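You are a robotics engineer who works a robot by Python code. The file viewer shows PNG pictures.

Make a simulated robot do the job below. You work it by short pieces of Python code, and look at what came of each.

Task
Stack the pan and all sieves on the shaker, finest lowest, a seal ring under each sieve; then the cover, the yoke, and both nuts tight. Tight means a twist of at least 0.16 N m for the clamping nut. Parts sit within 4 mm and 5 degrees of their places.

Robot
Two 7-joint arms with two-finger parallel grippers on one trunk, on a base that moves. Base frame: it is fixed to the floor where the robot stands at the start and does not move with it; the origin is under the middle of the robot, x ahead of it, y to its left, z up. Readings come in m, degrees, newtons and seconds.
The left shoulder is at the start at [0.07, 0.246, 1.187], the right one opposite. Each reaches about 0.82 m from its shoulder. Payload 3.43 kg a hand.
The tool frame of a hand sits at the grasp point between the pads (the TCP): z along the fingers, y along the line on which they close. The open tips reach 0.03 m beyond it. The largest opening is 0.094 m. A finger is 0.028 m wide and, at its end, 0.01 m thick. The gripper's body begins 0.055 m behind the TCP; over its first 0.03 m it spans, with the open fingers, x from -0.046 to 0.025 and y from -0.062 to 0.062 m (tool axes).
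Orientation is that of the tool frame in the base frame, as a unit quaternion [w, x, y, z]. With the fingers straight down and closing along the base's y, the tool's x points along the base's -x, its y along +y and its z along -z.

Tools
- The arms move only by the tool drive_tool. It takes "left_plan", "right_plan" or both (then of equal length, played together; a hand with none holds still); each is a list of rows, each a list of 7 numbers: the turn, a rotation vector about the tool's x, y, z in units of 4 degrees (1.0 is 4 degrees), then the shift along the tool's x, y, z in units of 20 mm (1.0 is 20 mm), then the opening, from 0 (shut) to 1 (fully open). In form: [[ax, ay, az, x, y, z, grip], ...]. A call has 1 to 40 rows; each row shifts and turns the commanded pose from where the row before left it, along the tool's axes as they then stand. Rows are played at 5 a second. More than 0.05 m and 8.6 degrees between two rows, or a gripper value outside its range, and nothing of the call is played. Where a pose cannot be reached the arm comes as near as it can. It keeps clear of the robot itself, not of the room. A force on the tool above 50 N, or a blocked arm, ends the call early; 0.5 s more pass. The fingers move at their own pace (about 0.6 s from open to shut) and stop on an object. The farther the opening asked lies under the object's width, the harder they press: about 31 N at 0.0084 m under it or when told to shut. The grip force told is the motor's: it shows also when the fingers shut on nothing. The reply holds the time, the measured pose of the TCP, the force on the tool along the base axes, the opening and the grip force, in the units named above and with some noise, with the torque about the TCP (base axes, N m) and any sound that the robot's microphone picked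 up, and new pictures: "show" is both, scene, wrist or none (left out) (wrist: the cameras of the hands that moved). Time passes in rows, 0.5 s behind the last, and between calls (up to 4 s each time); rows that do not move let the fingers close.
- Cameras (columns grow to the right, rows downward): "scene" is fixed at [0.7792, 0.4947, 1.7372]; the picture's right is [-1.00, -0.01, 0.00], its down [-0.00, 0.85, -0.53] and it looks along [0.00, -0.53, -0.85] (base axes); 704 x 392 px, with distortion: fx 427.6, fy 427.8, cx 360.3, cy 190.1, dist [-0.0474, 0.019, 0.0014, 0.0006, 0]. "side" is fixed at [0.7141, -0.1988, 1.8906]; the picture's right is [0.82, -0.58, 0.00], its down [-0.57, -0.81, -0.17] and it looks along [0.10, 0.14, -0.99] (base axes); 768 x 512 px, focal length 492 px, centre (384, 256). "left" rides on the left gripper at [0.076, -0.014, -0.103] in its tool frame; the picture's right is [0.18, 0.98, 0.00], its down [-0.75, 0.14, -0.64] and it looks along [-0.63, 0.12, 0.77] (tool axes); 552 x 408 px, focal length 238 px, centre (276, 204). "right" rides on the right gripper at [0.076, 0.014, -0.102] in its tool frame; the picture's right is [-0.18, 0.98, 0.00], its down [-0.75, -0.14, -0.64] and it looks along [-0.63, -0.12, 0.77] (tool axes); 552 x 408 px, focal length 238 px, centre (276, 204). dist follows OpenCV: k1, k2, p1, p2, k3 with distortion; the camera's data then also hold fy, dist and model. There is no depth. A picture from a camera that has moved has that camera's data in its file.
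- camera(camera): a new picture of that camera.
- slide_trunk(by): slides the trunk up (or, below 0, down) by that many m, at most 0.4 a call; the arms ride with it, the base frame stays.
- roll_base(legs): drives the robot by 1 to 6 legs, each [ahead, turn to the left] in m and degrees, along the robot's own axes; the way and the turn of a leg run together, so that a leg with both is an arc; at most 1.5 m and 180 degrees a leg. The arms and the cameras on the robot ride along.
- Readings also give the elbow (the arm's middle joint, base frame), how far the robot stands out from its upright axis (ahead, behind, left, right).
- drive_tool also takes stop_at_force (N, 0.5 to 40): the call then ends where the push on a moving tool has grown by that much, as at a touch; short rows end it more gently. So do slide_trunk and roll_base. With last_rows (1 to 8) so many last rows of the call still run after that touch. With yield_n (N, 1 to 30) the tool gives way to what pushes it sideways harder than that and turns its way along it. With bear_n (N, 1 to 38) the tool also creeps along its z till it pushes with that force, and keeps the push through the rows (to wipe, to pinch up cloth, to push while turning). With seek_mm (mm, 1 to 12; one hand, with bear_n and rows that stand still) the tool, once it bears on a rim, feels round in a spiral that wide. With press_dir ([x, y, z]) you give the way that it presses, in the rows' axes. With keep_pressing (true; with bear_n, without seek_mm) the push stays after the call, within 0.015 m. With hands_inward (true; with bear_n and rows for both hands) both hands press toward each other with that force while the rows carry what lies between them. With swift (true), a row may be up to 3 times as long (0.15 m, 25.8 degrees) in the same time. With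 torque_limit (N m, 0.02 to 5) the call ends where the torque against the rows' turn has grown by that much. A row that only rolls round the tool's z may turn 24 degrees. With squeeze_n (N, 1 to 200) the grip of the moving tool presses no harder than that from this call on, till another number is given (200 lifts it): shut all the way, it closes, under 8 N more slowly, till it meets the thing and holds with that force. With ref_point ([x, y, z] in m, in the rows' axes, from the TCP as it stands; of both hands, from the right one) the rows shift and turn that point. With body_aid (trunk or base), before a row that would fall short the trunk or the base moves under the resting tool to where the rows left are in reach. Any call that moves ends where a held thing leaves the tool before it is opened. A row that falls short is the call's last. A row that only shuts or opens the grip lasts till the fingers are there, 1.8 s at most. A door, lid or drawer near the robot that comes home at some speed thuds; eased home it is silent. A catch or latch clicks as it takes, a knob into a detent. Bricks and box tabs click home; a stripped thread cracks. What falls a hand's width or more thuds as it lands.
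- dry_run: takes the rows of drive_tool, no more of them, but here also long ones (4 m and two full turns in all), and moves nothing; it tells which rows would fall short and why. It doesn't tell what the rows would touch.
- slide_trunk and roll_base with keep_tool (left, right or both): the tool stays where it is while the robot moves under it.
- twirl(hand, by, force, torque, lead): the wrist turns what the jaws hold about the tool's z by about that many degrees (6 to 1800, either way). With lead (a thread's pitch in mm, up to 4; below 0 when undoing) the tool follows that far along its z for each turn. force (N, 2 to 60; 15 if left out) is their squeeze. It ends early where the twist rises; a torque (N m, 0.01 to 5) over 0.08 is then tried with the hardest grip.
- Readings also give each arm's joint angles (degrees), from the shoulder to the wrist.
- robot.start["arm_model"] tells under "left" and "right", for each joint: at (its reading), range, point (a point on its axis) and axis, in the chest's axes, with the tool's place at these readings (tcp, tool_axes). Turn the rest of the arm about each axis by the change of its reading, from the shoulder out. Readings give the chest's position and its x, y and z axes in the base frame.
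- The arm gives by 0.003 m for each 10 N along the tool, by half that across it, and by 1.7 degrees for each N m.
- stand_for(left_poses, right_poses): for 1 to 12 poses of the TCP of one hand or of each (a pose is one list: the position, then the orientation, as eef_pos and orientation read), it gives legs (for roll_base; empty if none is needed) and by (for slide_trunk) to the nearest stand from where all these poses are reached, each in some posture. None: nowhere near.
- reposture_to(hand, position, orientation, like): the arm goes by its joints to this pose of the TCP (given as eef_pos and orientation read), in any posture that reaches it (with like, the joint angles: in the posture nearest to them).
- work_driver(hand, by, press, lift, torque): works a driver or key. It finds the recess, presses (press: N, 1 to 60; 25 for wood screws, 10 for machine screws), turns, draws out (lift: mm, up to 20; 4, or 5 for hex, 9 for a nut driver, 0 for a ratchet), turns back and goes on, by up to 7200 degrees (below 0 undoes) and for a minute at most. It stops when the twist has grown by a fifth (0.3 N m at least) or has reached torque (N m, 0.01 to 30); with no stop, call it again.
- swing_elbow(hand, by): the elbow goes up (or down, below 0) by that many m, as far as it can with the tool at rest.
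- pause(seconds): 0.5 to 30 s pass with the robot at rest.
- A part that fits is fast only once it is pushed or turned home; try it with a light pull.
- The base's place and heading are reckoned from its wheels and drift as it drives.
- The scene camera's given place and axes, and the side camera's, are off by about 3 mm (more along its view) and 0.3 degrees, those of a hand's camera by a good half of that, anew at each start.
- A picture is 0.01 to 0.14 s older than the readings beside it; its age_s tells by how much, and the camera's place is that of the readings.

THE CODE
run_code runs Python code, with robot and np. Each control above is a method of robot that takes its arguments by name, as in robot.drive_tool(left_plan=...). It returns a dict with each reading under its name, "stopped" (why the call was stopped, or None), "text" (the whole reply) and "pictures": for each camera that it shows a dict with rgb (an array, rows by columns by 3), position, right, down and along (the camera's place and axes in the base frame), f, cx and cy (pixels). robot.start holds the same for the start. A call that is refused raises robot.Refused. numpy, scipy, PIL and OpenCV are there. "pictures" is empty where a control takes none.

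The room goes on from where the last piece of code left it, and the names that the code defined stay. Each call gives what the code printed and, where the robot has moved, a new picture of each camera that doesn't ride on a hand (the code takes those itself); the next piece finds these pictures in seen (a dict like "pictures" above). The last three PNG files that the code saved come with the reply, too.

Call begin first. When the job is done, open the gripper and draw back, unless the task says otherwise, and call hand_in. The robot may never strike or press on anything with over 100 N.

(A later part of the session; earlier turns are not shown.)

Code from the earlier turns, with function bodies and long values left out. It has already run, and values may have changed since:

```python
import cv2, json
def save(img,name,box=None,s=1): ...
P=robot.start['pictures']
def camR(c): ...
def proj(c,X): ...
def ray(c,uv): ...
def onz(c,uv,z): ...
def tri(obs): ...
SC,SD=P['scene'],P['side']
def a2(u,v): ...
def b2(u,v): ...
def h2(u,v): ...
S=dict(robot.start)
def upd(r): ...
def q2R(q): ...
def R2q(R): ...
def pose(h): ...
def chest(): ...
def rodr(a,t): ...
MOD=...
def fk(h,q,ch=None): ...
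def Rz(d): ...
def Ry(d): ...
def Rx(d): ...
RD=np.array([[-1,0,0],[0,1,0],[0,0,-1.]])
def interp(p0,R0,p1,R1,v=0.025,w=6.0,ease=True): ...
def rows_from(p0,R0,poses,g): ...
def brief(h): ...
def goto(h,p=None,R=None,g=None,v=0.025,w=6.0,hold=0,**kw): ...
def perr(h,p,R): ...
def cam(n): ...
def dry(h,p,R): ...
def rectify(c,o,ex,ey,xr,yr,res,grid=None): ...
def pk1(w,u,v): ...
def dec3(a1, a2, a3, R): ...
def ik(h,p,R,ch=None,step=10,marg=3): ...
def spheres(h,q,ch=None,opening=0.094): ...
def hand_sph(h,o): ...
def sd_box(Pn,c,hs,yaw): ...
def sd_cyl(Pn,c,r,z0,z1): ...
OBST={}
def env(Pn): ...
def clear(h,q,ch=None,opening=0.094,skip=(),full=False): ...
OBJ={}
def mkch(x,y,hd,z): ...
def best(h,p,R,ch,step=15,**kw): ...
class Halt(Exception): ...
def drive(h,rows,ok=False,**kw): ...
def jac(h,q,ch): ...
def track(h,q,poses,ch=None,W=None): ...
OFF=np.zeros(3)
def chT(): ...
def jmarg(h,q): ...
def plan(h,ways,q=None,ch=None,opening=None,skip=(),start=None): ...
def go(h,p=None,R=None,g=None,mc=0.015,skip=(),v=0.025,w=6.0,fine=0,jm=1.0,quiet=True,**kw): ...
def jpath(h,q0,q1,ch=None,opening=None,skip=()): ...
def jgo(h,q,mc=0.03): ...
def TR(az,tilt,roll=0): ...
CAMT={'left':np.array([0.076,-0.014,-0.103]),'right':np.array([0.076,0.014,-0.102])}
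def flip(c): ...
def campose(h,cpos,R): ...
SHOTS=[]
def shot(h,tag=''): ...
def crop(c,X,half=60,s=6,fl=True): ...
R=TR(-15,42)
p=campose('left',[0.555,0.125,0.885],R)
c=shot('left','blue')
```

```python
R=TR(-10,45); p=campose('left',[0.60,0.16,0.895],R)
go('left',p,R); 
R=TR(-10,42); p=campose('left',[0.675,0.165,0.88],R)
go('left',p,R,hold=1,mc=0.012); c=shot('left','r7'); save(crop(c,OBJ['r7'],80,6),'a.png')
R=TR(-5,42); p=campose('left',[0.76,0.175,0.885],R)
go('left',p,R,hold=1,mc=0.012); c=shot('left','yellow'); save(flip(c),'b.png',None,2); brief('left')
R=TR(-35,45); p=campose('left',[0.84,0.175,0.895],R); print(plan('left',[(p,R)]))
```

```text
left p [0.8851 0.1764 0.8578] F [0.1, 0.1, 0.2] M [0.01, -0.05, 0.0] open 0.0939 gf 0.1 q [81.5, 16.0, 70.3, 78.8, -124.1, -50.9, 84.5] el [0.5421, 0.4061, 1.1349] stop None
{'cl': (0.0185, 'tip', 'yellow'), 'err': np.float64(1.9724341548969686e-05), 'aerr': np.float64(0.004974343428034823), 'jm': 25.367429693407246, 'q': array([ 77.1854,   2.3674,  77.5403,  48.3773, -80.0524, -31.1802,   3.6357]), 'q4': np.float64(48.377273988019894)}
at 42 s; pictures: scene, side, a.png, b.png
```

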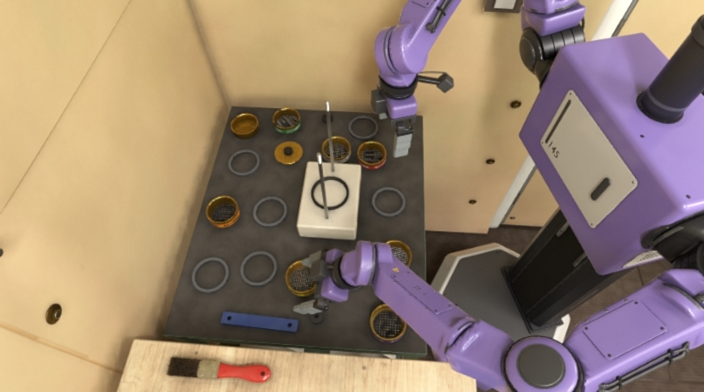

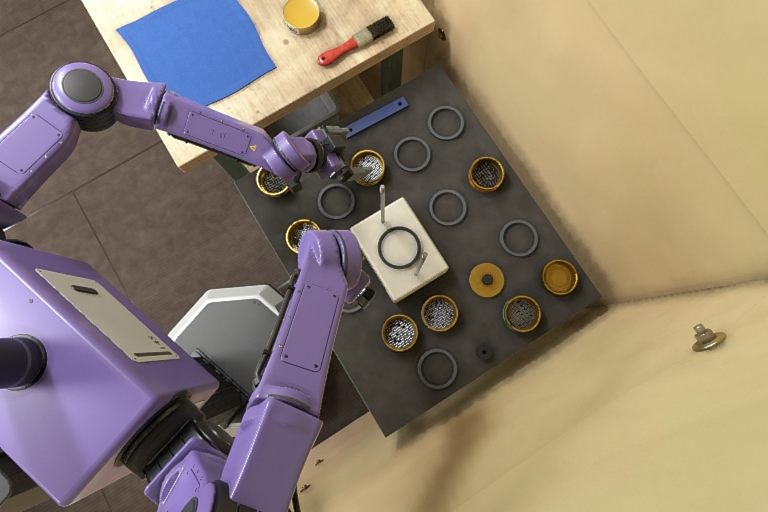

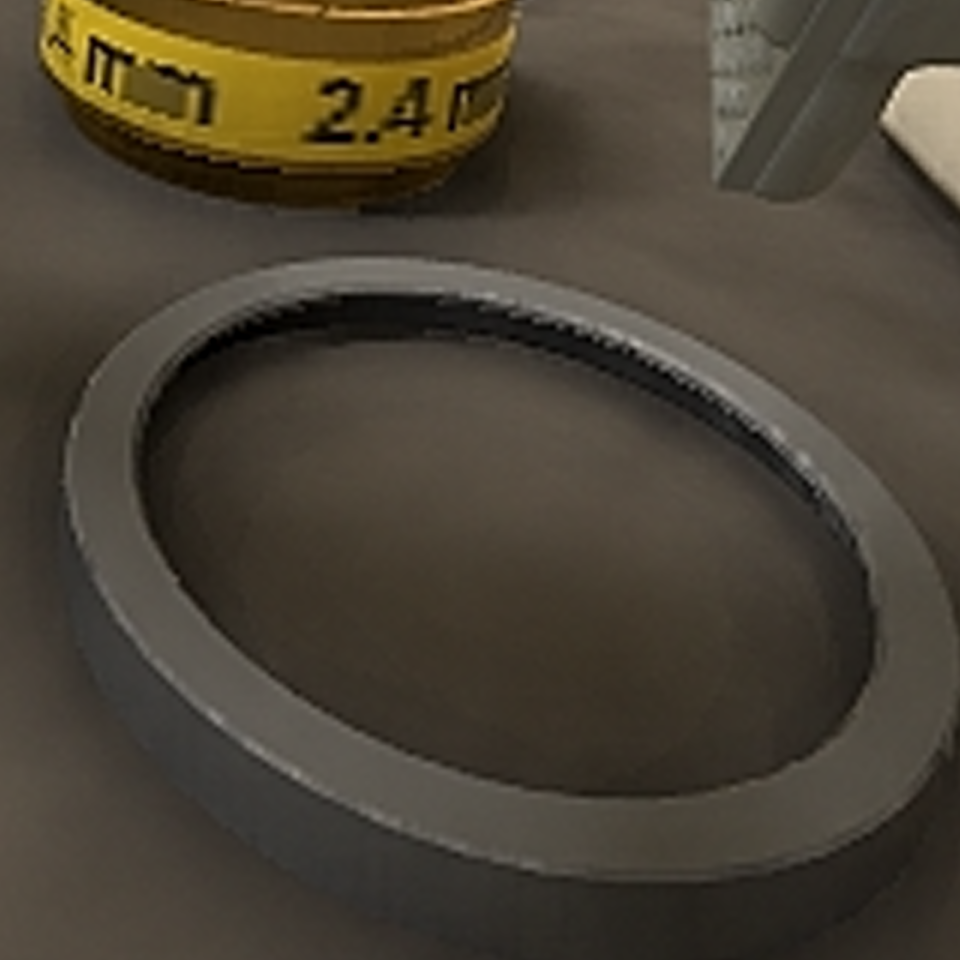

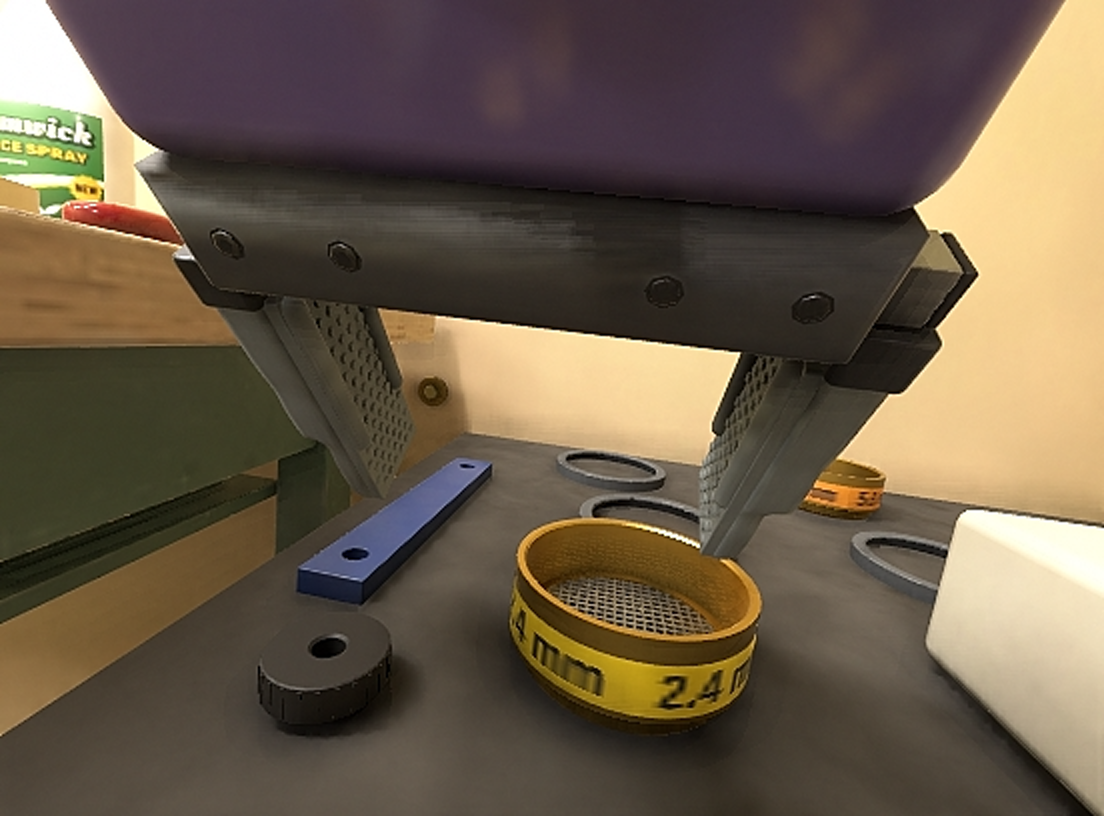

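```python
R=TR(-30,47); p=campose('left',[0.875,0.15,0.895],R); print(plan('left',[(p,R)]))
go('left',pose('left')[0]+[0,0,0.02]); go('left',p,R,hold=1); c=shot('left','orange'); save(flip(c),'a.png',None,2); save(crop(c,OBJ['orange']-[0,0,0.012],45,10),'b.png'); brief('left')
```

```text
{'cl': (0.0181, 'tip', 'yellow'), 'err': np.float64(3.397785294875758e-05), 'aerr': np.float64(0.0030021517405168555), 'jm': 6.923183493617415, 'q': array([ 72.0273, -16.0768,  89.9467,  16.0411, -74.1544, -34.1308, -13.7575]), 'q4': np.float64(16.041073058150154)}
left p [0.9931 0.0989 0.8808] F [-0.6, 0.1, -0.3] M [-0.01, 0.03, -0.04] open 0.0939 gf 0.1 q [71.4, -17.4, 91.8, 13.6, -74.8, -33.7, -16.1] el [0.5566, 0.2353, 1.1033] stop None
at 46 s; pictures: scene, side, a.png, b.png
```

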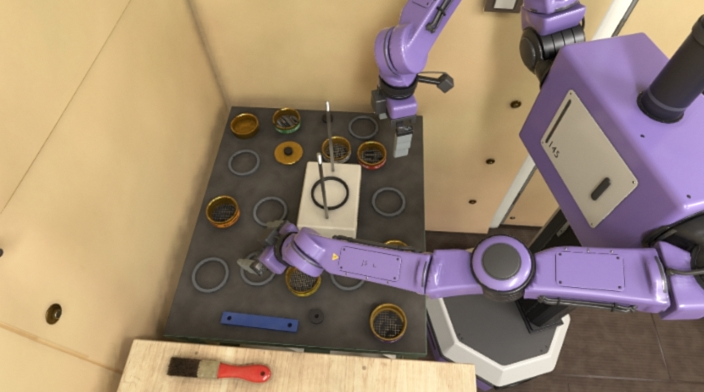

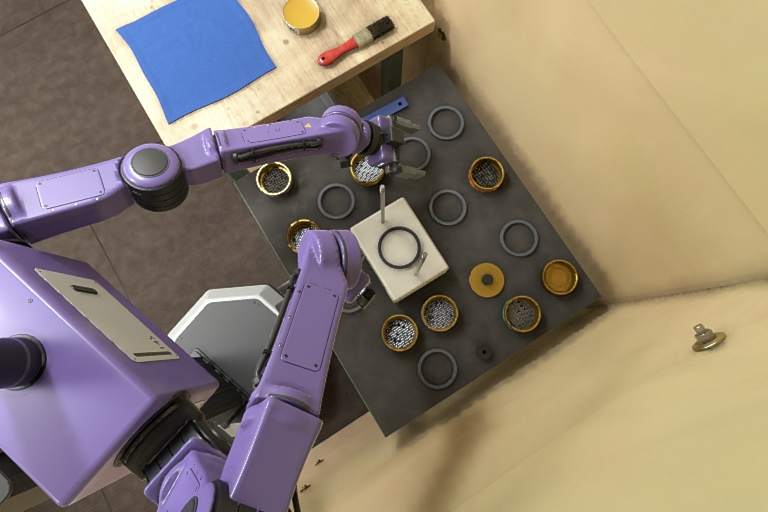

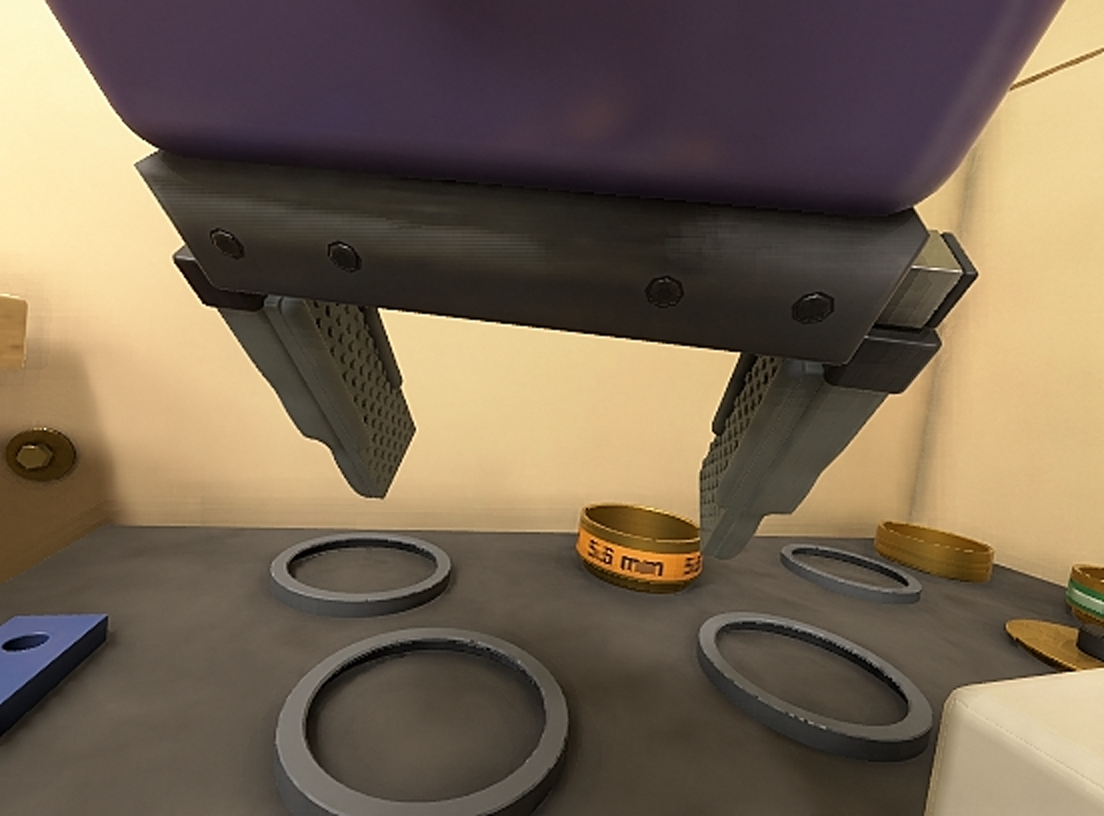

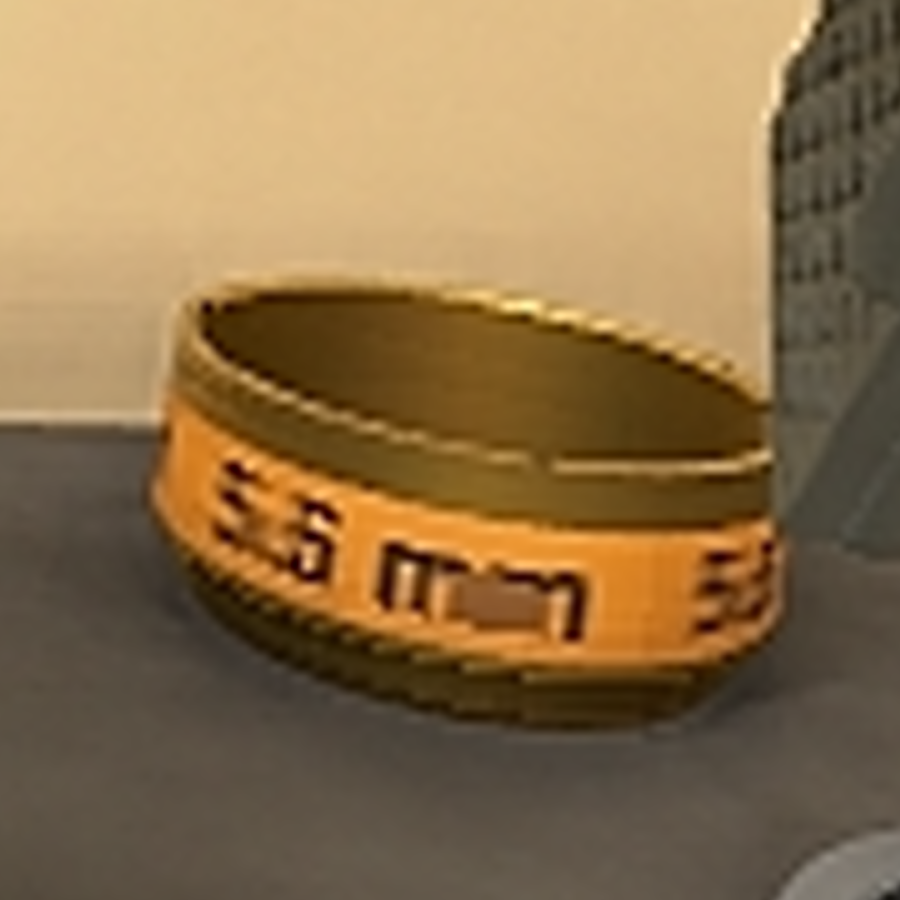

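```python
go('left',[0.85,0.17,0.95],TR(-15,35))
go('left',[0.68,0.25,1.03],TR(5,15))
def rel(x,y,z): 
    cp,cR=chest(); v=cp+cR@np.array([x,y,0]); v[2]=z; return v
go('left',rel(0.33,0.25,1.02),TR(15,0)); brief('left')
r=upd(robot.slide_trunk(by=0.065)); print(r['stopped'],S['chest position'],S['trunk travel left (down, up)'],S['stands out'])
brief('right')
R=TR(-25,40); p=campose('right',[0.615,-0.14,0.885],R); print(p)
print(plan('right',[(p+[0,0,0.1],R),(p,R)]))
```

```text
left p [0.5361 0.352  1.0195] F [0.6, 0.3, -1.0] M [-0.01, -0.05, 0.0] open 0.0939 gf 0.0 q [136.0, 77.3, 48.2, 141.8, -49.7, -102.5, 92.8] el [0.2846, 0.5705, 1.2319] stop None
None [0.2775, 0.0274, 1.2513] [-0.831, 0.009] [0.457, 0.272, 0.594, 0.413]
right p [ 0.715  -0.0792  1.1399] F [-1.0, -0.4, -0.1] M [-0.01, -0.01, -0.02] open 0.0942 gf 0.1 q [169.3, 21.5, 14.9, 126.4, -13.7, -61.4, 47.8] el [0.5108, -0.2706, 1.5164] stop None
[ 0.7213 -0.205   0.8557]
{'cl': (0.0134, 'tip', 'red'), 'err': np.float64(0.008919671119851516), 'aerr': np.float64(0.0708660229860269), 'jm': 0.0, 'q': array([108.6876, -22.3953, -10.4633, 129.0094,  11.0467,  52.2153,  25.7455]), 'q4': np.float64(128.62981176081277)}
at 54 s; pictures: scene, side
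```

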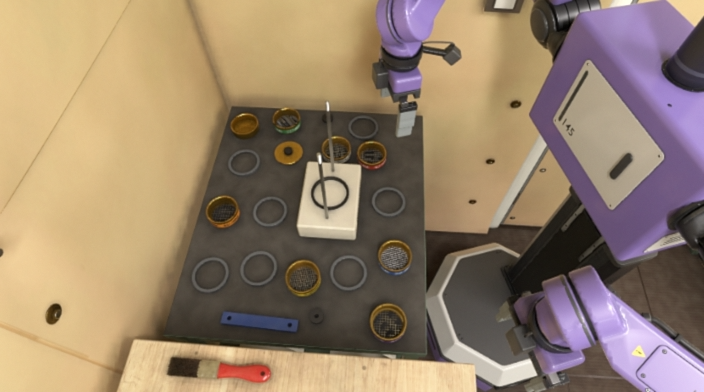

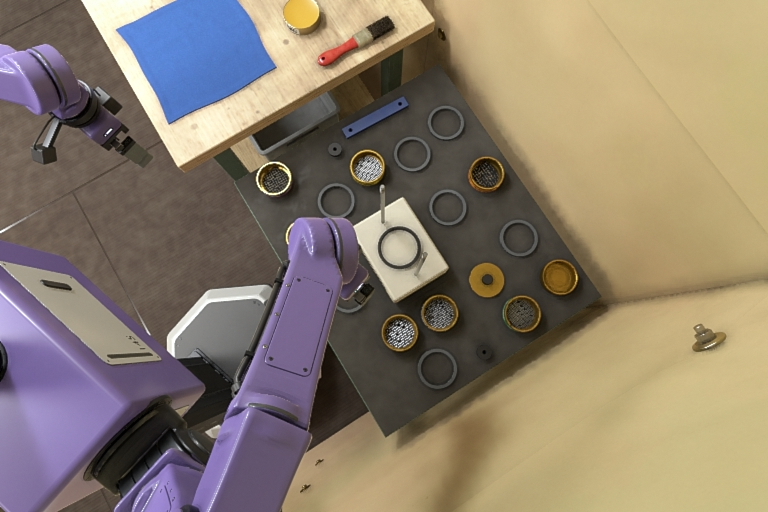

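```python
def selfclear(h,q,ch=None):
    ch=chest() if ch is None else ch
    L=[l for l in spheres(h,q,ch) if l[2]!='upper']; Pn=(np.array([l[0] for l in L])-ch[0])@ch[1]; rr=np.array([l[1] for l in L])
    d1=sd_box(Pn,(0,0,-0.04),(0.14,0.16,0.19),0)-rr; d2=sd_box(Pn,(-0.05,0,-0.5),(0.1,0.1,0.5),0)-rr
    return float(min(d1.min(),d2.min()))
def cands(h,p,R,ch=None,skip=(),opening=None,q0=None,step=8,top=5,wd=1.0):
    ch=chest() if ch is None else ch; c2=(ch[0]+OFF,ch[1]); opening=S[h+'_opening'] if opening is None else opening
    q0=np.array(S[h+'_joint angles']) if q0 is None else q0; out=[]
    for q in ik(h,p,R,ch,step):
        full=clear(h,q,c2,opening,skip,True); cl=full[0]
        arm=min([f[0] for f in full if f[1] in ('upper','fore','wrist')]+[1])
        sc=selfclear(h,q,ch); jm=jmarg(h,q)
        if sc<0: continue
        score=min(arm,0.06)*1000+min(cl[0],0.03)*1000+min(jm,25)+min(sc,0.04)*300-wd*0.12*np.linalg.norm(q-q0)
        out.append((round(score,1),q,cl,round(arm,3),round(jm),round(sc,3)))
    out.sort(key=lambda x:-x[0]); return out[:top]
def jto(h,p,R,mc=0.025,skip=(),show=False,do=True,**kw):
    q0=np.array(S[h+'_joint angles'])
    for c in cands(h,np.array(p,float),R,top=25,skip=skip,**kw):
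        cl=jpath(h,q0,c[1],skip=skip)
        if show: print(c,cl)
        if cl[0]>=mc:
            if not do: return c
            pp,RR=np.array(p,float),R
            r=upd(robot.reposture_to(hand=h,position=[float(x) for x in pp],orientation=R2q(RR),like=[float(x) for x in c[1]]))
            if r['stopped']: raise Halt(r['stopped'])
            dq=np.abs(np.array(S[h+'_joint angles'])-c[1]).max()
            if dq>6: print('posture differs by',dq,c[1],S[h+'_joint angles'])
            return r
    raise Halt('no joint path')
qpark=np.array([160,8,6,128,0,-40,15.]); print(fk('left',qpark)[:2], jpath('left',np.array(S['left_joint angles']),qpark))
for c in cands('right',p+[0,0,0.1],R): print(c)
for c in cands('right',p,R): print(c)
```

```text
(array([0.6035, 0.3368, 1.0596]), array([[-0.991 , -0.1336, -0.0099],
       [-0.1326,  0.9888, -0.0685],
       [ 0.019 , -0.0666, -0.9976]])) (0.1209, 'tip', 'bench')
(np.float64(87.1), array([134.2883, -14.3609,  -5.272 , 143.4122,  13.0545,  45.8857,  14.0953]), (0.0876, 'tip', 'rodR'), 0.113, 1, 0.097)
(np.float64(86.6), array([134.9326,  -6.4779,  -3.9468, 143.4122,  15.4843,  49.6659,   3.4058]), (0.0876, 'tip', 'rodR'), 0.113, 1, 0.109)
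(np.float64(85.9), array([135.3911,   1.4172,  -2.7182, 143.4122,  16.7839,  53.8516,  -6.5821]), (0.0876, 'tip', 'rodR'), 0.113, 1, 0.114)
(np.float64(85.1), array([135.6845,   9.3202,  -1.5373, 143.4122,  17.0966,  58.3239, -15.994 ]), (0.0876, 'tip', 'rodR'), 0.113, 1, 0.114)
(np.float64(84.3), array([135.8175,  17.2275,  -0.3595, 143.4122,  16.559 ,  62.9856, -24.9593]), (0.0876, 'tip', 'rodR'), 0.096, 1, 0.114)
(np.float64(82.5), array([111.1205,  -2.4288,  -3.21  , 128.9982,  10.7902,  61.7303,   1.5894]), (0.0134, 'tip', 'red'), 0.113, 15, 0.115)
(np.float64(82.0), array([111.3786,   5.1611,  -0.6989, 128.9982,   9.5755,  65.4877,  -6.9544]), (0.0134, 'tip', 'red'), 0.113, 15, 0.115)
(np.float64(81.4), array([111.3018,  12.755 ,   1.8304, 128.9982,   7.8659,  69.2369, -15.2816]), (0.0134, 'tip', 'red'), 0.113, 15, 0.115)
(np.float64(80.9), array([110.5224,  -9.9998,  -5.7921, 128.9982,  11.4371,  58.0241,  10.4111]), (0.0134, 'tip', 'red'), 0.113, 13, 0.115)
(np.float64(80.7), array([110.8657,  20.3378,   4.4721, 128.9982,   5.7266,  72.9238, -23.4433]), (0.0134, 'tip', 'red'), 0.099, 15, 0.115)
at 54 s; pictures: none, as the robot has not moved
```

```python
qpark=np.array([163,20,6,132,0,-40,15.]); print(fk('left',qpark)[0])
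jgo('left',qpark); brief('left'); print(S['stands out'])
R=TR(-20,40); p=campose('right',[0.61,-0.15,0.92],R)
jto('right',p,R,show=True); brief('right')
go('right',p-[0,0,0.025],R,hold=1)
c=shot('right','red'); save(flip(c),'a.png',None,2); save(crop(c,OBJ['red']-[0,0,0.012],70,6),'b.png')
```

```text
[0.5894 0.3134 1.0703]
left p [0.5896 0.3144 1.0702] F [0.7, -0.7, 0.1] M [-0.03, 0.03, 0.01] open 0.0939 gf 0.1 q [162.7, 20.4, 6.3, 131.7, -0.6, -40.3, 15.7] el [0.3616, 0.406, 1.5053] stop None
[0.457, 0.272, 0.41, 0.413]
(np.float64(93.7), array([117.2007, -13.6054,  -8.0822, 135.3426,   4.1621,  57.0185,  14.5938]), (0.0372, 'tip', 'shaker'), 0.113, 9, 0.114) (0.0345, 'tip', 'shaker')
right p [ 0.7218 -0.2057  0.891 ] F [0.2, 0.0, 0.2] M [-0.02, 0.0, -0.01] open 0.0942 gf 0.0 q [117.5, -13.2, -8.1, 135.4, 4.1, 56.8, 14.2] el [0.6471, -0.0659, 1.3535] stop None
at 61 s; pictures: scene, side, a.png, b.png
```

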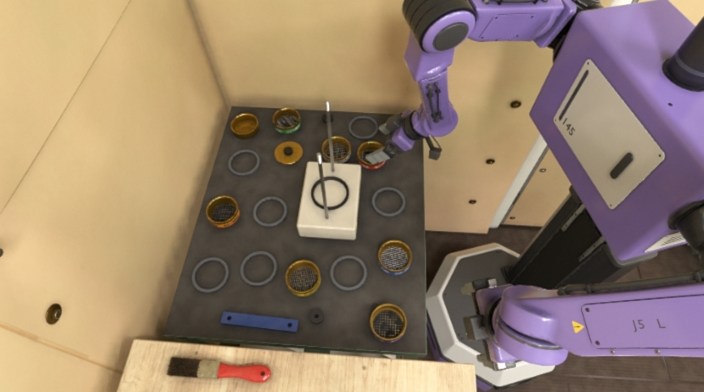

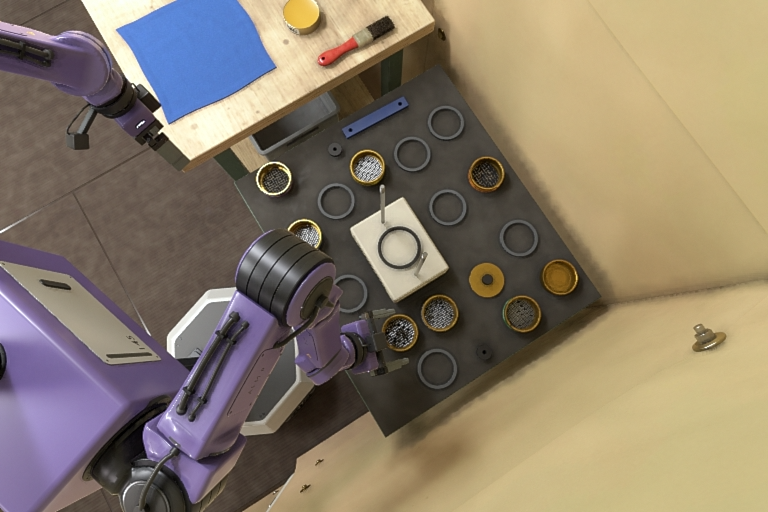

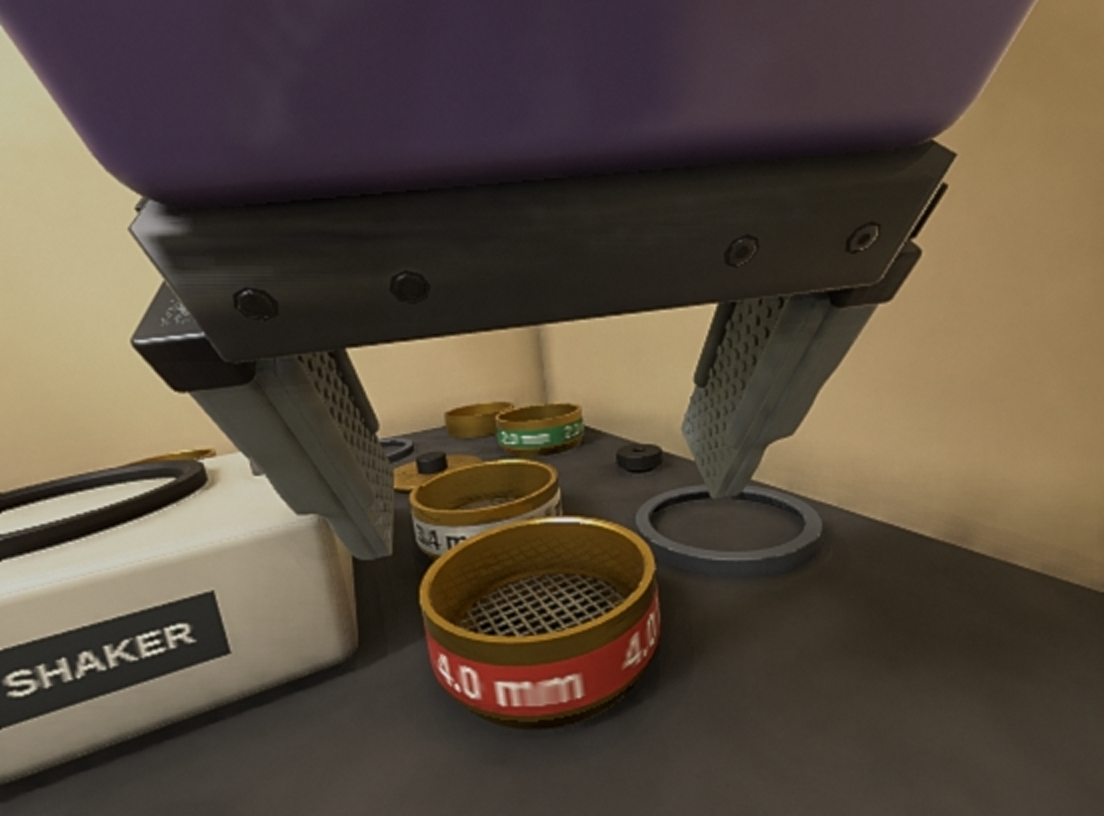

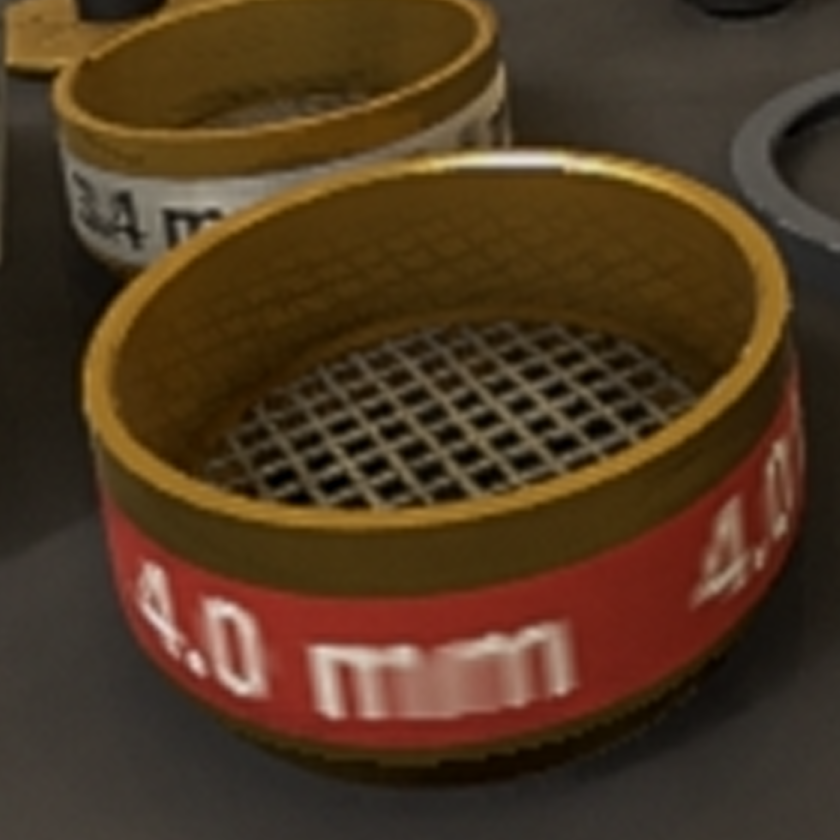

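```python
from scipy.ndimage import map_coordinates, gaussian_filter
from scipy.optimize import minimize
def prep(c):
    if 'lab' not in c:
        lab=cv2.cvtColor(c['rgb'].astype(np.float32)/255,cv2.COLOR_RGB2Lab); c['lab']=cv2.GaussianBlur(lab,(0,0),0.5); c['R_']=camR(c)
    return c
def samp(im,uv):
    sh=uv.shape[:-1]; u=uv.reshape(-1,2)
    return np.stack([map_coordinates(im[...,k],[u[:,1],u[:,0]],order=1,mode='nearest') for k in range(im.shape[2])],-1).reshape(*sh,-1)
TH=np.linspace(0,2*np.pi,120,endpoint=False)
def circ(cen,r,th=TH,Rm=None):
    v=np.stack([r*np.cos(th),r*np.sin(th),0*th],1)
    return np.array(cen)+(v if Rm is None else v@Rm.T)
def handmask(c,X):
    # True where X is seen (not behind the hand's own body or fingers)
    uv=proj(c,X); H,W=c['rgb'].shape[:2]; ok=(uv[:,0]>2)&(uv[:,0]<W-3)&(uv[:,1]>2)&(uv[:,1]<H-3)&((X-c['position'])@np.array(c['along'])>0.02)
    if 'pose' not in c: return ok
    p,R=c['pose']; o=c.get('open',0.094); a=(np.array(c['position'])-p)@R; b=(X-p)@R
    boxes=[((-0.03,-0.052,-0.11),(0.027,0.052,-0.052))]
    for s in (-1,1):
        y0,y1=sorted((s*(o/2-0.001),s*(o/2+0.0125))); boxes.append(((-0.0155,y0,-0.06),(0.0155,y1,0.0315)))
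        y0,y1=sorted((s*(o/2-0.001),s*(o/2+0.018))); boxes.append(((-0.018,y0,-0.06),(0.018,y1,0.008)))
    d=b-a; d[np.abs(d)<1e-9]=1e-9
    for lo,hi in boxes:
        t0=(np.array(lo)-a)/d; t1=(np.array(hi)-a)/d; tn=np.minimum(t0,t1).max(1); tf=np.maximum(t0,t1).min(1)
        ok&=~((tn<tf)&(tn<1)&(tf>0))
    return ok
def edge_score(c,cen,r,sign=0,mask=None,Rm=None,dpx=0.8,sat=12,th=TH):
    a=proj(c,circ(cen,r,th,Rm)); b=proj(c,circ(cen,r,th+0.01,Rm)); t=b-a; n=np.stack([t[:,1],-t[:,0]],1); n/=np.linalg.norm(n,axis=1)[:,None]
    cc=proj(c,cen)[0]; n*=np.sign(((a-cc)*n).sum(1))[:,None]
    D=samp(c['lab'],a+n*dpx)-samp(c['lab'],a-n*dpx)
    g=np.linalg.norm(D,axis=1) if sign==0 else np.maximum(sign*D[:,0],0)
    g=g/(g+sat)
    return g[mask].sum() if mask is not None else g.sum()
def overlay(c,circles,X,half=70,s=6,fl=True,pts=()):
    im=crop(c,X,half,s,False); u,v=proj(c,X)[0]
    for cr in circles:
        for q in proj(c,circ(cr[0],cr[1],TH[::2],cr[2] if len(cr)>2 else None)):
            cv2.circle(im,(int(round((q[0]-u+half)*s)),int(round((q[1]-v+half)*s))),1,(0,255,255),-1)
    for Xp in pts:
        q=proj(c,Xp)[0]; cv2.drawMarker(im,(int(round((q[0]-u+half)*s)),int(round((q[1]-v+half)*s))),(255,0,255),0,10,1)
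    return im[::-1,::-1].copy() if fl else im
def fit_ann(cs,cen,ri,ro,free='xy',rng=0.012,signs=(1,-1),th=TH):
    cs=[prep(c) for c in cs]; cen=np.array(cen,float)
    def masks(cen): return [(handmask(c,circ(cen,ri,th)),handmask(c,circ(cen,ro,th))) for c in cs]
    def sc(cen,ri,ro,M,dpx=0.8,sg=signs): return sum(edge_score(c,cen,ri,sg[0],m[0],dpx=dpx,th=th)+edge_score(c,cen,ro,sg[1],m[1],dpx=dpx,th=th) for c,m in zip(cs,M))
    M=masks(cen)
    if rng>0:
        g=np.arange(-rng,rng+1e-6,0.0015); cen=max(((sc(cen+[x,y,0],ri,ro,M,1.5),x,y) for x in g for y in g))[1:]@np.eye(3)[:2]+cen if False else cen+np.r_[max((sc(cen+[x,y,0],ri,ro,M,1.5),x,y) for x in g for y in g)[1:],0]
    M=masks(cen); idx=[0,1]+([2] if 'z' in free else [])+([3,4] if 'r' in free else []); v0=np.r_[cen,ri,ro]*1000
    def f(x):
        v=v0.copy(); v[idx]=x; v=v/1000; return -sc(v[:3],v[3],v[4],M)
    x=v0[idx]
    for k in range(2):
        o=minimize(f,x,method='Nelder-Mead',options=dict(initial_simplex=np.vstack([x,x+0.8*np.eye(len(x))]),xatol=0.02,fatol=0.01)); x=o.x
    v=v0.copy(); v[idx]=x; n=sum(m[0].sum()+m[1].sum() for m in M)
    return v/1000,round(-o.fun/max(n,1),3),int(n)
print([(i,c['tag']) for i,c in enumerate(SHOTS)])
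for n,ids,z,ri,ro in [('purple',[0,1,2],0.81,0.034,0.037),('blue',[0,2],0.81,0.034,0.037),('yellow',[3,4],0.81,0.034,0.037),('r7',[0,2,3],0.786,0.034,0.041),('red',[6],0.81,0.034,0.037)]:
    res=[]
    for dz in (-0.004,-0.002,0,0.002,0.004):
        res.append(fit_ann([SHOTS[i] for i in ids],np.r_[OBJ[n][:2],z+dz],ri,ro,'xyzr' if len(ids)>1 else 'xyr',0.009))
    b=max(res,key=lambda r:r[1]); print(n,b,OBJ[n])
    if n=='purple': v=b[0]; save(overlay(SHOTS[1],[(v[:3],v[3]),(v[:3],v[4])],v[:3]),'a.png')
    if n=='r7': v=b[0]; save(overlay(SHOTS[3],[(v[:3],v[3]),(v[:3],v[4])],v[:3],85),'b.png')
```

```text
[(0, 'purple'), (1, 'purple'), (2, 'blue'), (3, 'r7'), (4, 'yellow'), (5, 'orange'), (6, 'red')]
purple (array([0.7185, 0.2457, 0.8103, 0.0357, 0.0386]), np.float64(0.577), 647) [0.7196 0.2467 0.8068]
blue (array([0.6961, 0.0934, 0.8115, 0.0357, 0.0384]), np.float64(0.547), 328) [0.7001 0.0933 0.8078]
yellow (array([0.912 , 0.1446, 0.8101, 0.0361, 0.0395]), np.float64(0.606), 461) [0.9109 0.1456 0.809 ]
r7 (array([0.8048, 0.1258, 0.7876, 0.0356, 0.0425]), np.float64(0.476), 713) [0.8082 0.1266 0.7855]
red (array([ 0.761 , -0.2122,  0.806 ,  0.039 ,  0.0423]), np.float64(0.594), 240) [ 0.7521 -0.2044  0.8094]
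at 61 s; pictures: a.png, b.png
```

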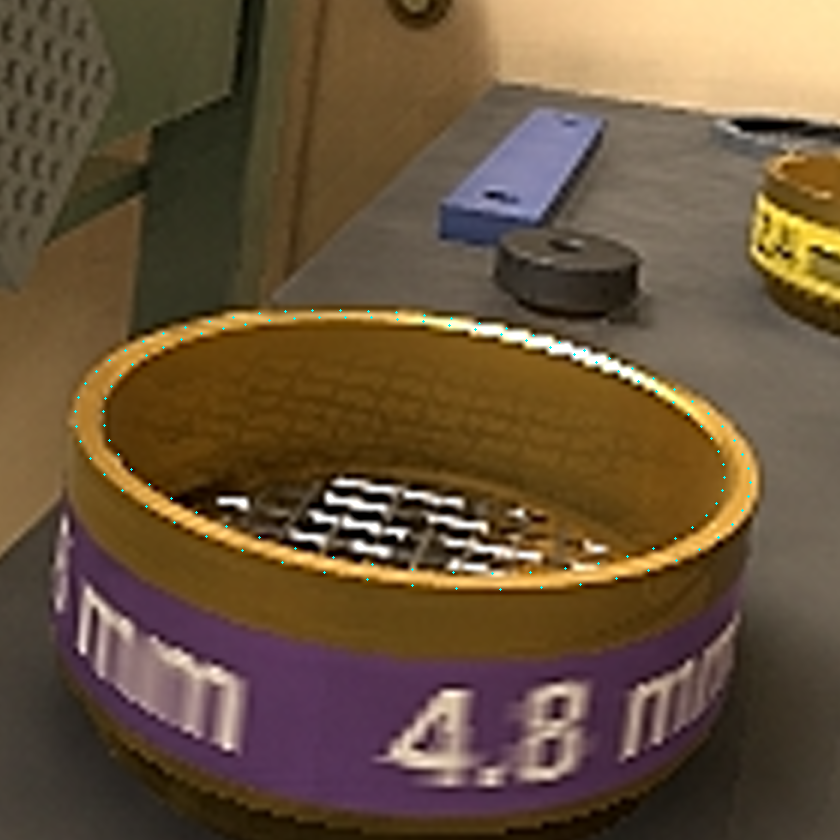

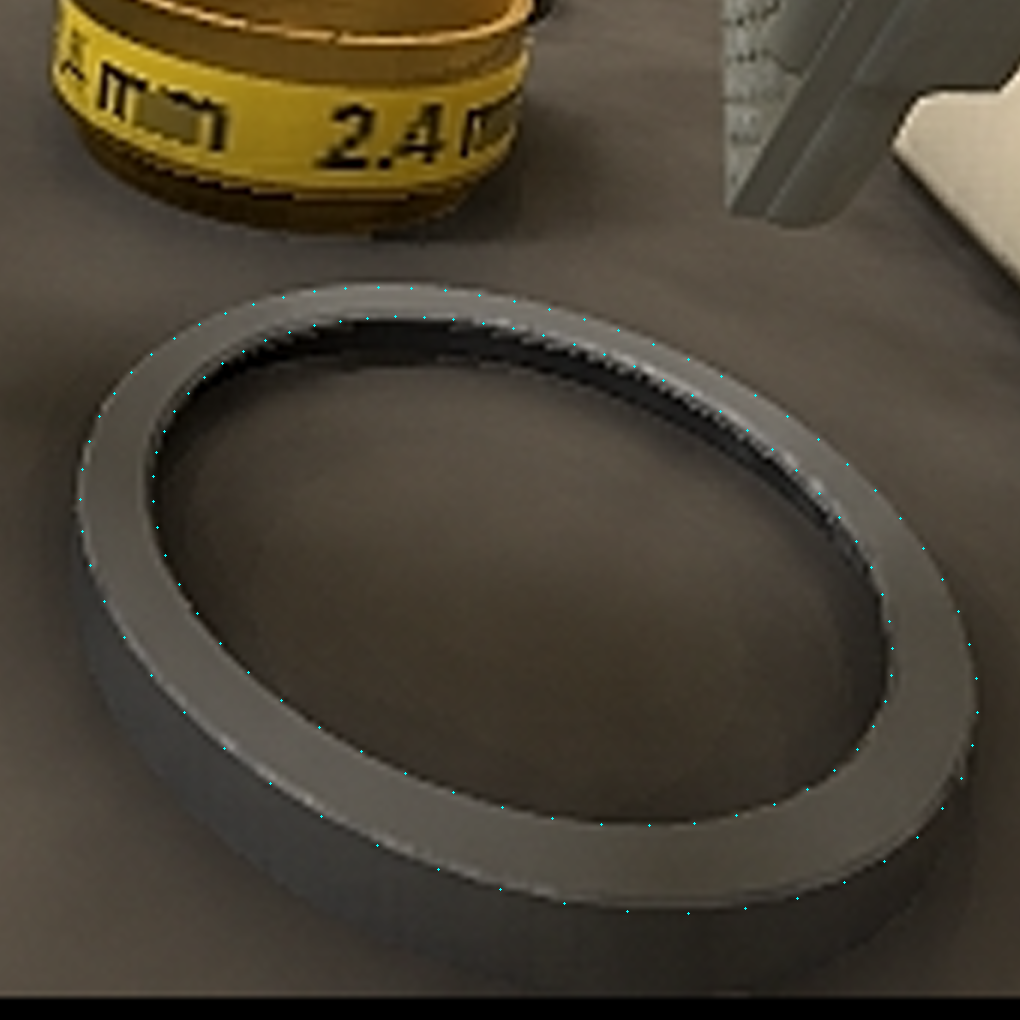

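```python
def near_th(c,cen,w=80):
    d=np.array(c['position'])-cen; a=np.arctan2(d[1],d[0]); return a+np.radians(np.linspace(-w,w,60))
def scan(c,cen,rs,zs,w=75,far=False):
    prep(c); th=near_th(c,np.r_[cen[:2],0],w)+(np.pi if far else 0); M=np.zeros((len(zs),len(rs)))
    for i,z in enumerate(zs):
        for j,r in enumerate(rs):
            ce=np.r_[cen[:2],z]; m=handmask(c,circ(ce,r,th)); M[i,j]=edge_score(c,ce,r,0,m,th=th,dpx=0.6,sat=6)/max(m.sum(),1)
    return M
from scipy.ndimage import maximum_filter
def peaks(M,rs,zs,n=6):
    I=np.argwhere((M==maximum_filter(M,5))); return [(round(M[i,j],2),round(rs[j]*1000,1),round(zs[i]*1000,1)) for i,j in sorted(I,key=lambda t:-M[t[0],t[1]])[:n]]
rs=np.arange(0.028,0.044,0.0005); zs=np.arange(0.774,0.815,0.0005)
ims=[]
for n,i in [('purple',1),('blue',2),('yellow',4)]:
    v=fit_ann([SHOTS[i]],np.r_[OBJ[n][:2],0.811],0.0357,0.0385,'xyz',0.009)[0]; print(n,v)
    print([tuple(map(float,t)) for t in peaks(scan(SHOTS[i],v,rs,zs),rs,zs,8)])
    ims.append(overlay(SHOTS[i],[(np.r_[v[:2],v[2]-0.025],0.0385),(np.r_[v[:2],v[2]-0.033],0.034)],v[:3]-[0,0,0.015],70,6))
save(np.hstack(ims[:2]),'a.png')
save(crop(SHOTS[4],OBJ['nutA'],45,10),'b.png')
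save(crop(SHOTS[0],[0.86,0.0116,1.07],30,14),'c.png')
```

```text
purple [0.7174 0.2454 0.8106 0.0357 0.0385]
[(0.82, 38.5, 811.0), (0.82, 36.5, 811.0), (0.75, 35.0, 809.0), (0.7, 39.0, 804.0), (0.68, 39.0, 789.0), (0.65, 33.0, 784.5), (0.64, 36.0, 787.0), (0.64, 28.0, 805.0)]
blue [0.6963 0.0934 0.8113 0.0357 0.0385]
[(0.82, 38.5, 811.5), (0.78, 36.0, 811.5), (0.73, 38.5, 804.5), (0.72, 39.0, 790.0), (0.7, 39.0, 814.0), (0.66, 30.0, 782.0), (0.66, 35.0, 809.0), (0.65, 33.0, 784.5)]
yellow [0.9084 0.1456 0.8119 0.0357 0.0385]
[(0.84, 39.0, 812.5), (0.81, 39.0, 790.5), (0.79, 38.5, 805.0), (0.79, 36.0, 812.0), (0.66, 29.0, 782.0), (0.63, 32.5, 785.0), (0.61, 28.0, 805.0), (0.59, 39.0, 800.5)]
at 61 s; pictures: a.png, b.png, c.png
```

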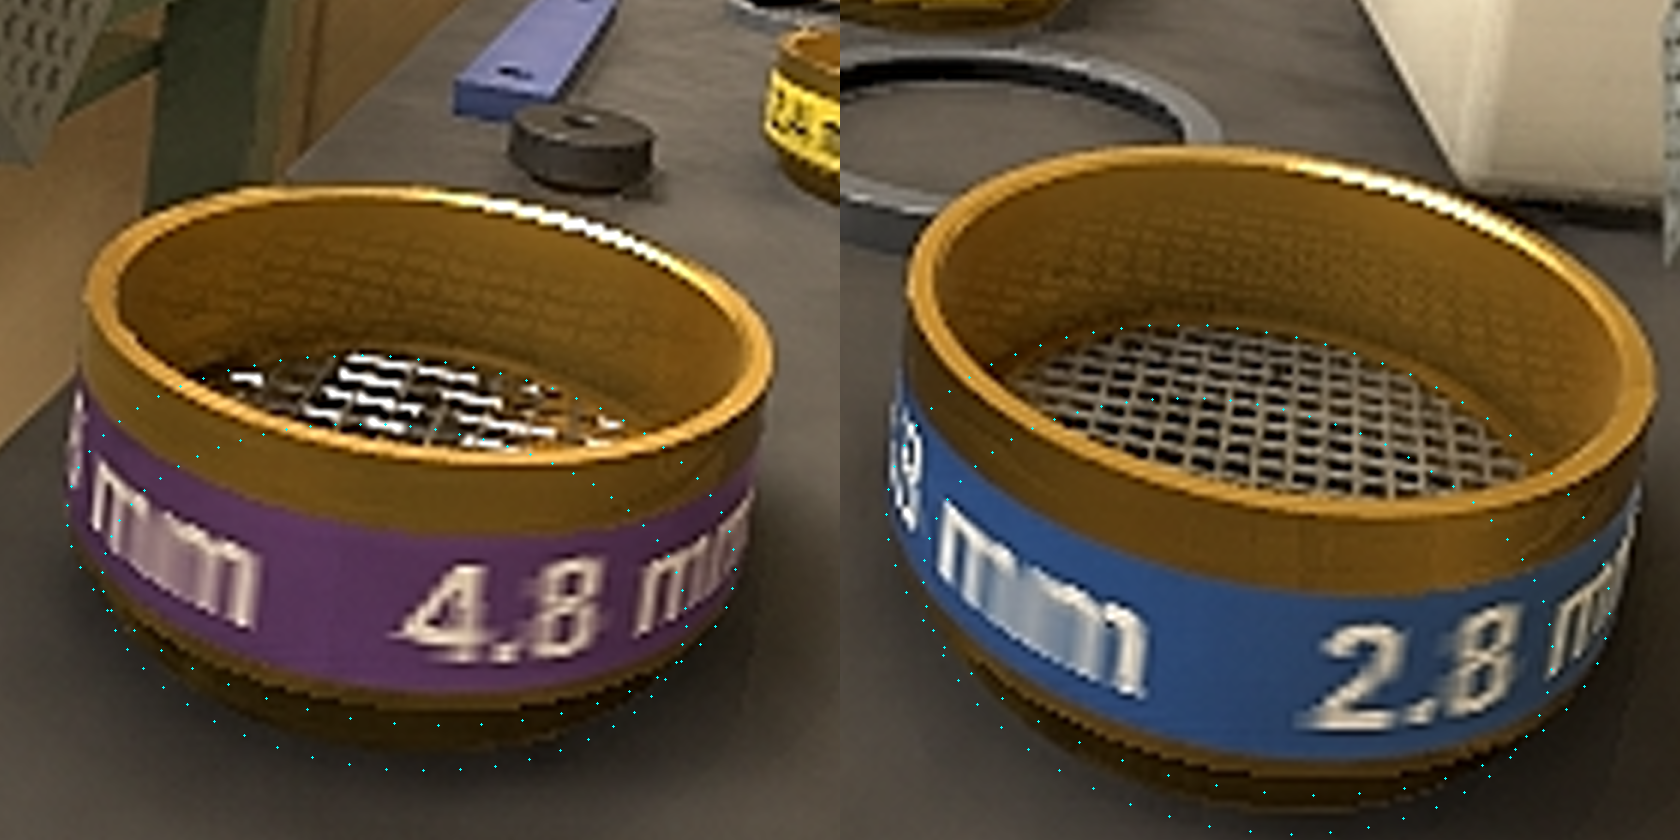

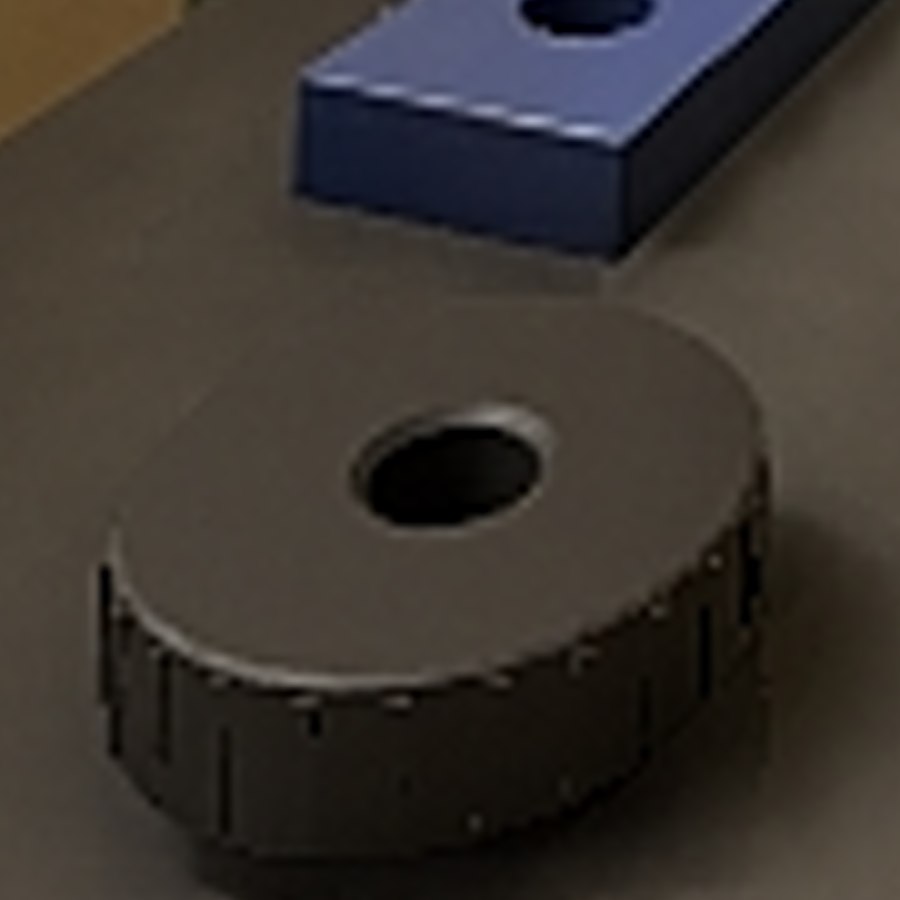

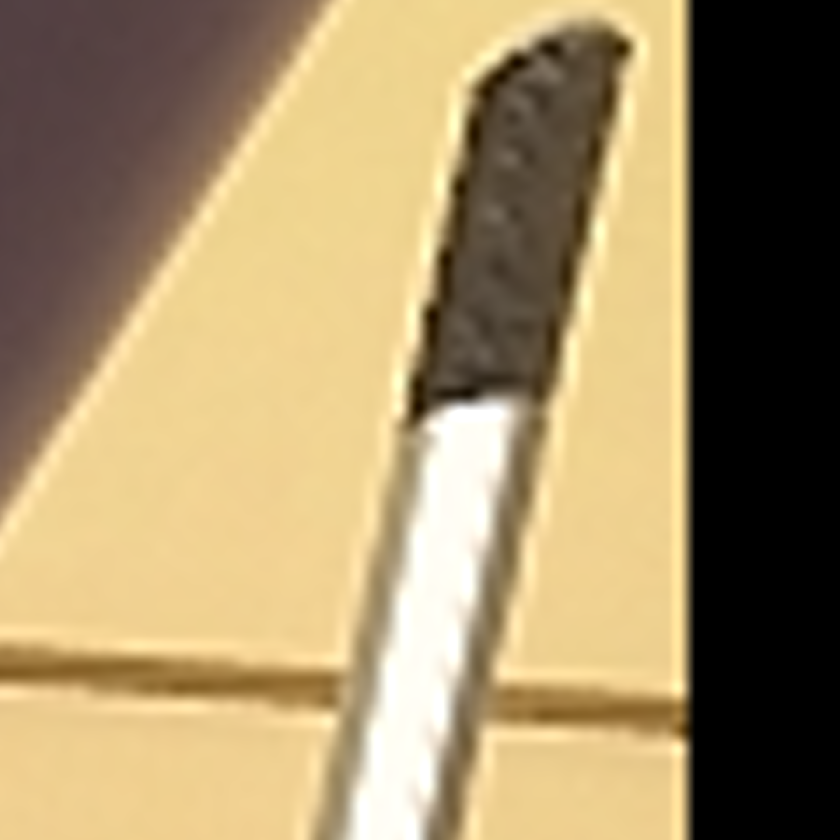

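```python
def f2(u,v,s=2): return (551-((u+.5)/s-.5),407-((v+.5)/s-.5))
print('front bolt',tri([(SHOTS[5],f2(42,455)),(SHOTS[4],f2(432,391)),(SC,(54,313))]))
print('right bolts',tri([(SC,(515,104)),(P['right'],h2(245,92))]),tri([(SC,(490,161)),(P['right'],h2(380,57))]),tri([(SC,(473,202)),(P['right'],h2(432,42))]))
print('right bolt far',tri([(SD,(708,341)),(SHOTS[2],f2(1066,42))]))
# wall corner line: vertical line seen in several pictures
def vline(obs):
    A=[];b=[]
    for c,uv in obs:
        d=ray(c,uv); n=np.array([-d[1],d[0]]); n/=np.linalg.norm(n); A.append(n); b.append(n@np.array(c['position'])[:2])
    return np.linalg.lstsq(np.array(A),np.array(b),rcond=None)[0]
print('corner',vline([(SHOTS[5],f2(925,400)),(SHOTS[6],f2(545,370)),(SD,(690,292)),(SC,(205,45))]))
for n,a in [('rodL',[(SHOTS[0],f2(985,505)),(SHOTS[0],f2(1078,50)),(SHOTS[2],f2(663,405)),(SD,b2(487,409)),(SC,a2(676,256))])]: print(n,vline(a))
print('rodtop',tri([(SHOTS[0],f2(1084,30)),(SD,b2(487,409)),(SC,a2(676,256))]))
```

```text
front bolt (array([1.3901, 0.3212, 0.8093]), [44.66300833595466, 14.263746263195197, 43.57784632525953])
right bolts (array([ 0.3201, -0.403 ,  0.7951]), [0.010596998369199008, 0.026193560372394755]) (array([ 0.3215, -0.4003,  0.5065]), [0.2964980039240946, 0.5379008973562869]) (array([ 0.3201, -0.3977,  0.2238]), [0.11542956492268415, 0.17623553359416505])
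right bolt far (array([ 1.0494, -0.4395,  1.2538]), [1.934270072056291, 1.61439210680334])
corner [ 1.2075 -0.4471]
rodL [0.8584 0.0089]
rodtop (array([0.859 , 0.011 , 1.0934]), [2.6398981115614926, 0.8563572927368757, 0.6583271399261753])
at 61 s; pictures: none, as the robot has not moved
```

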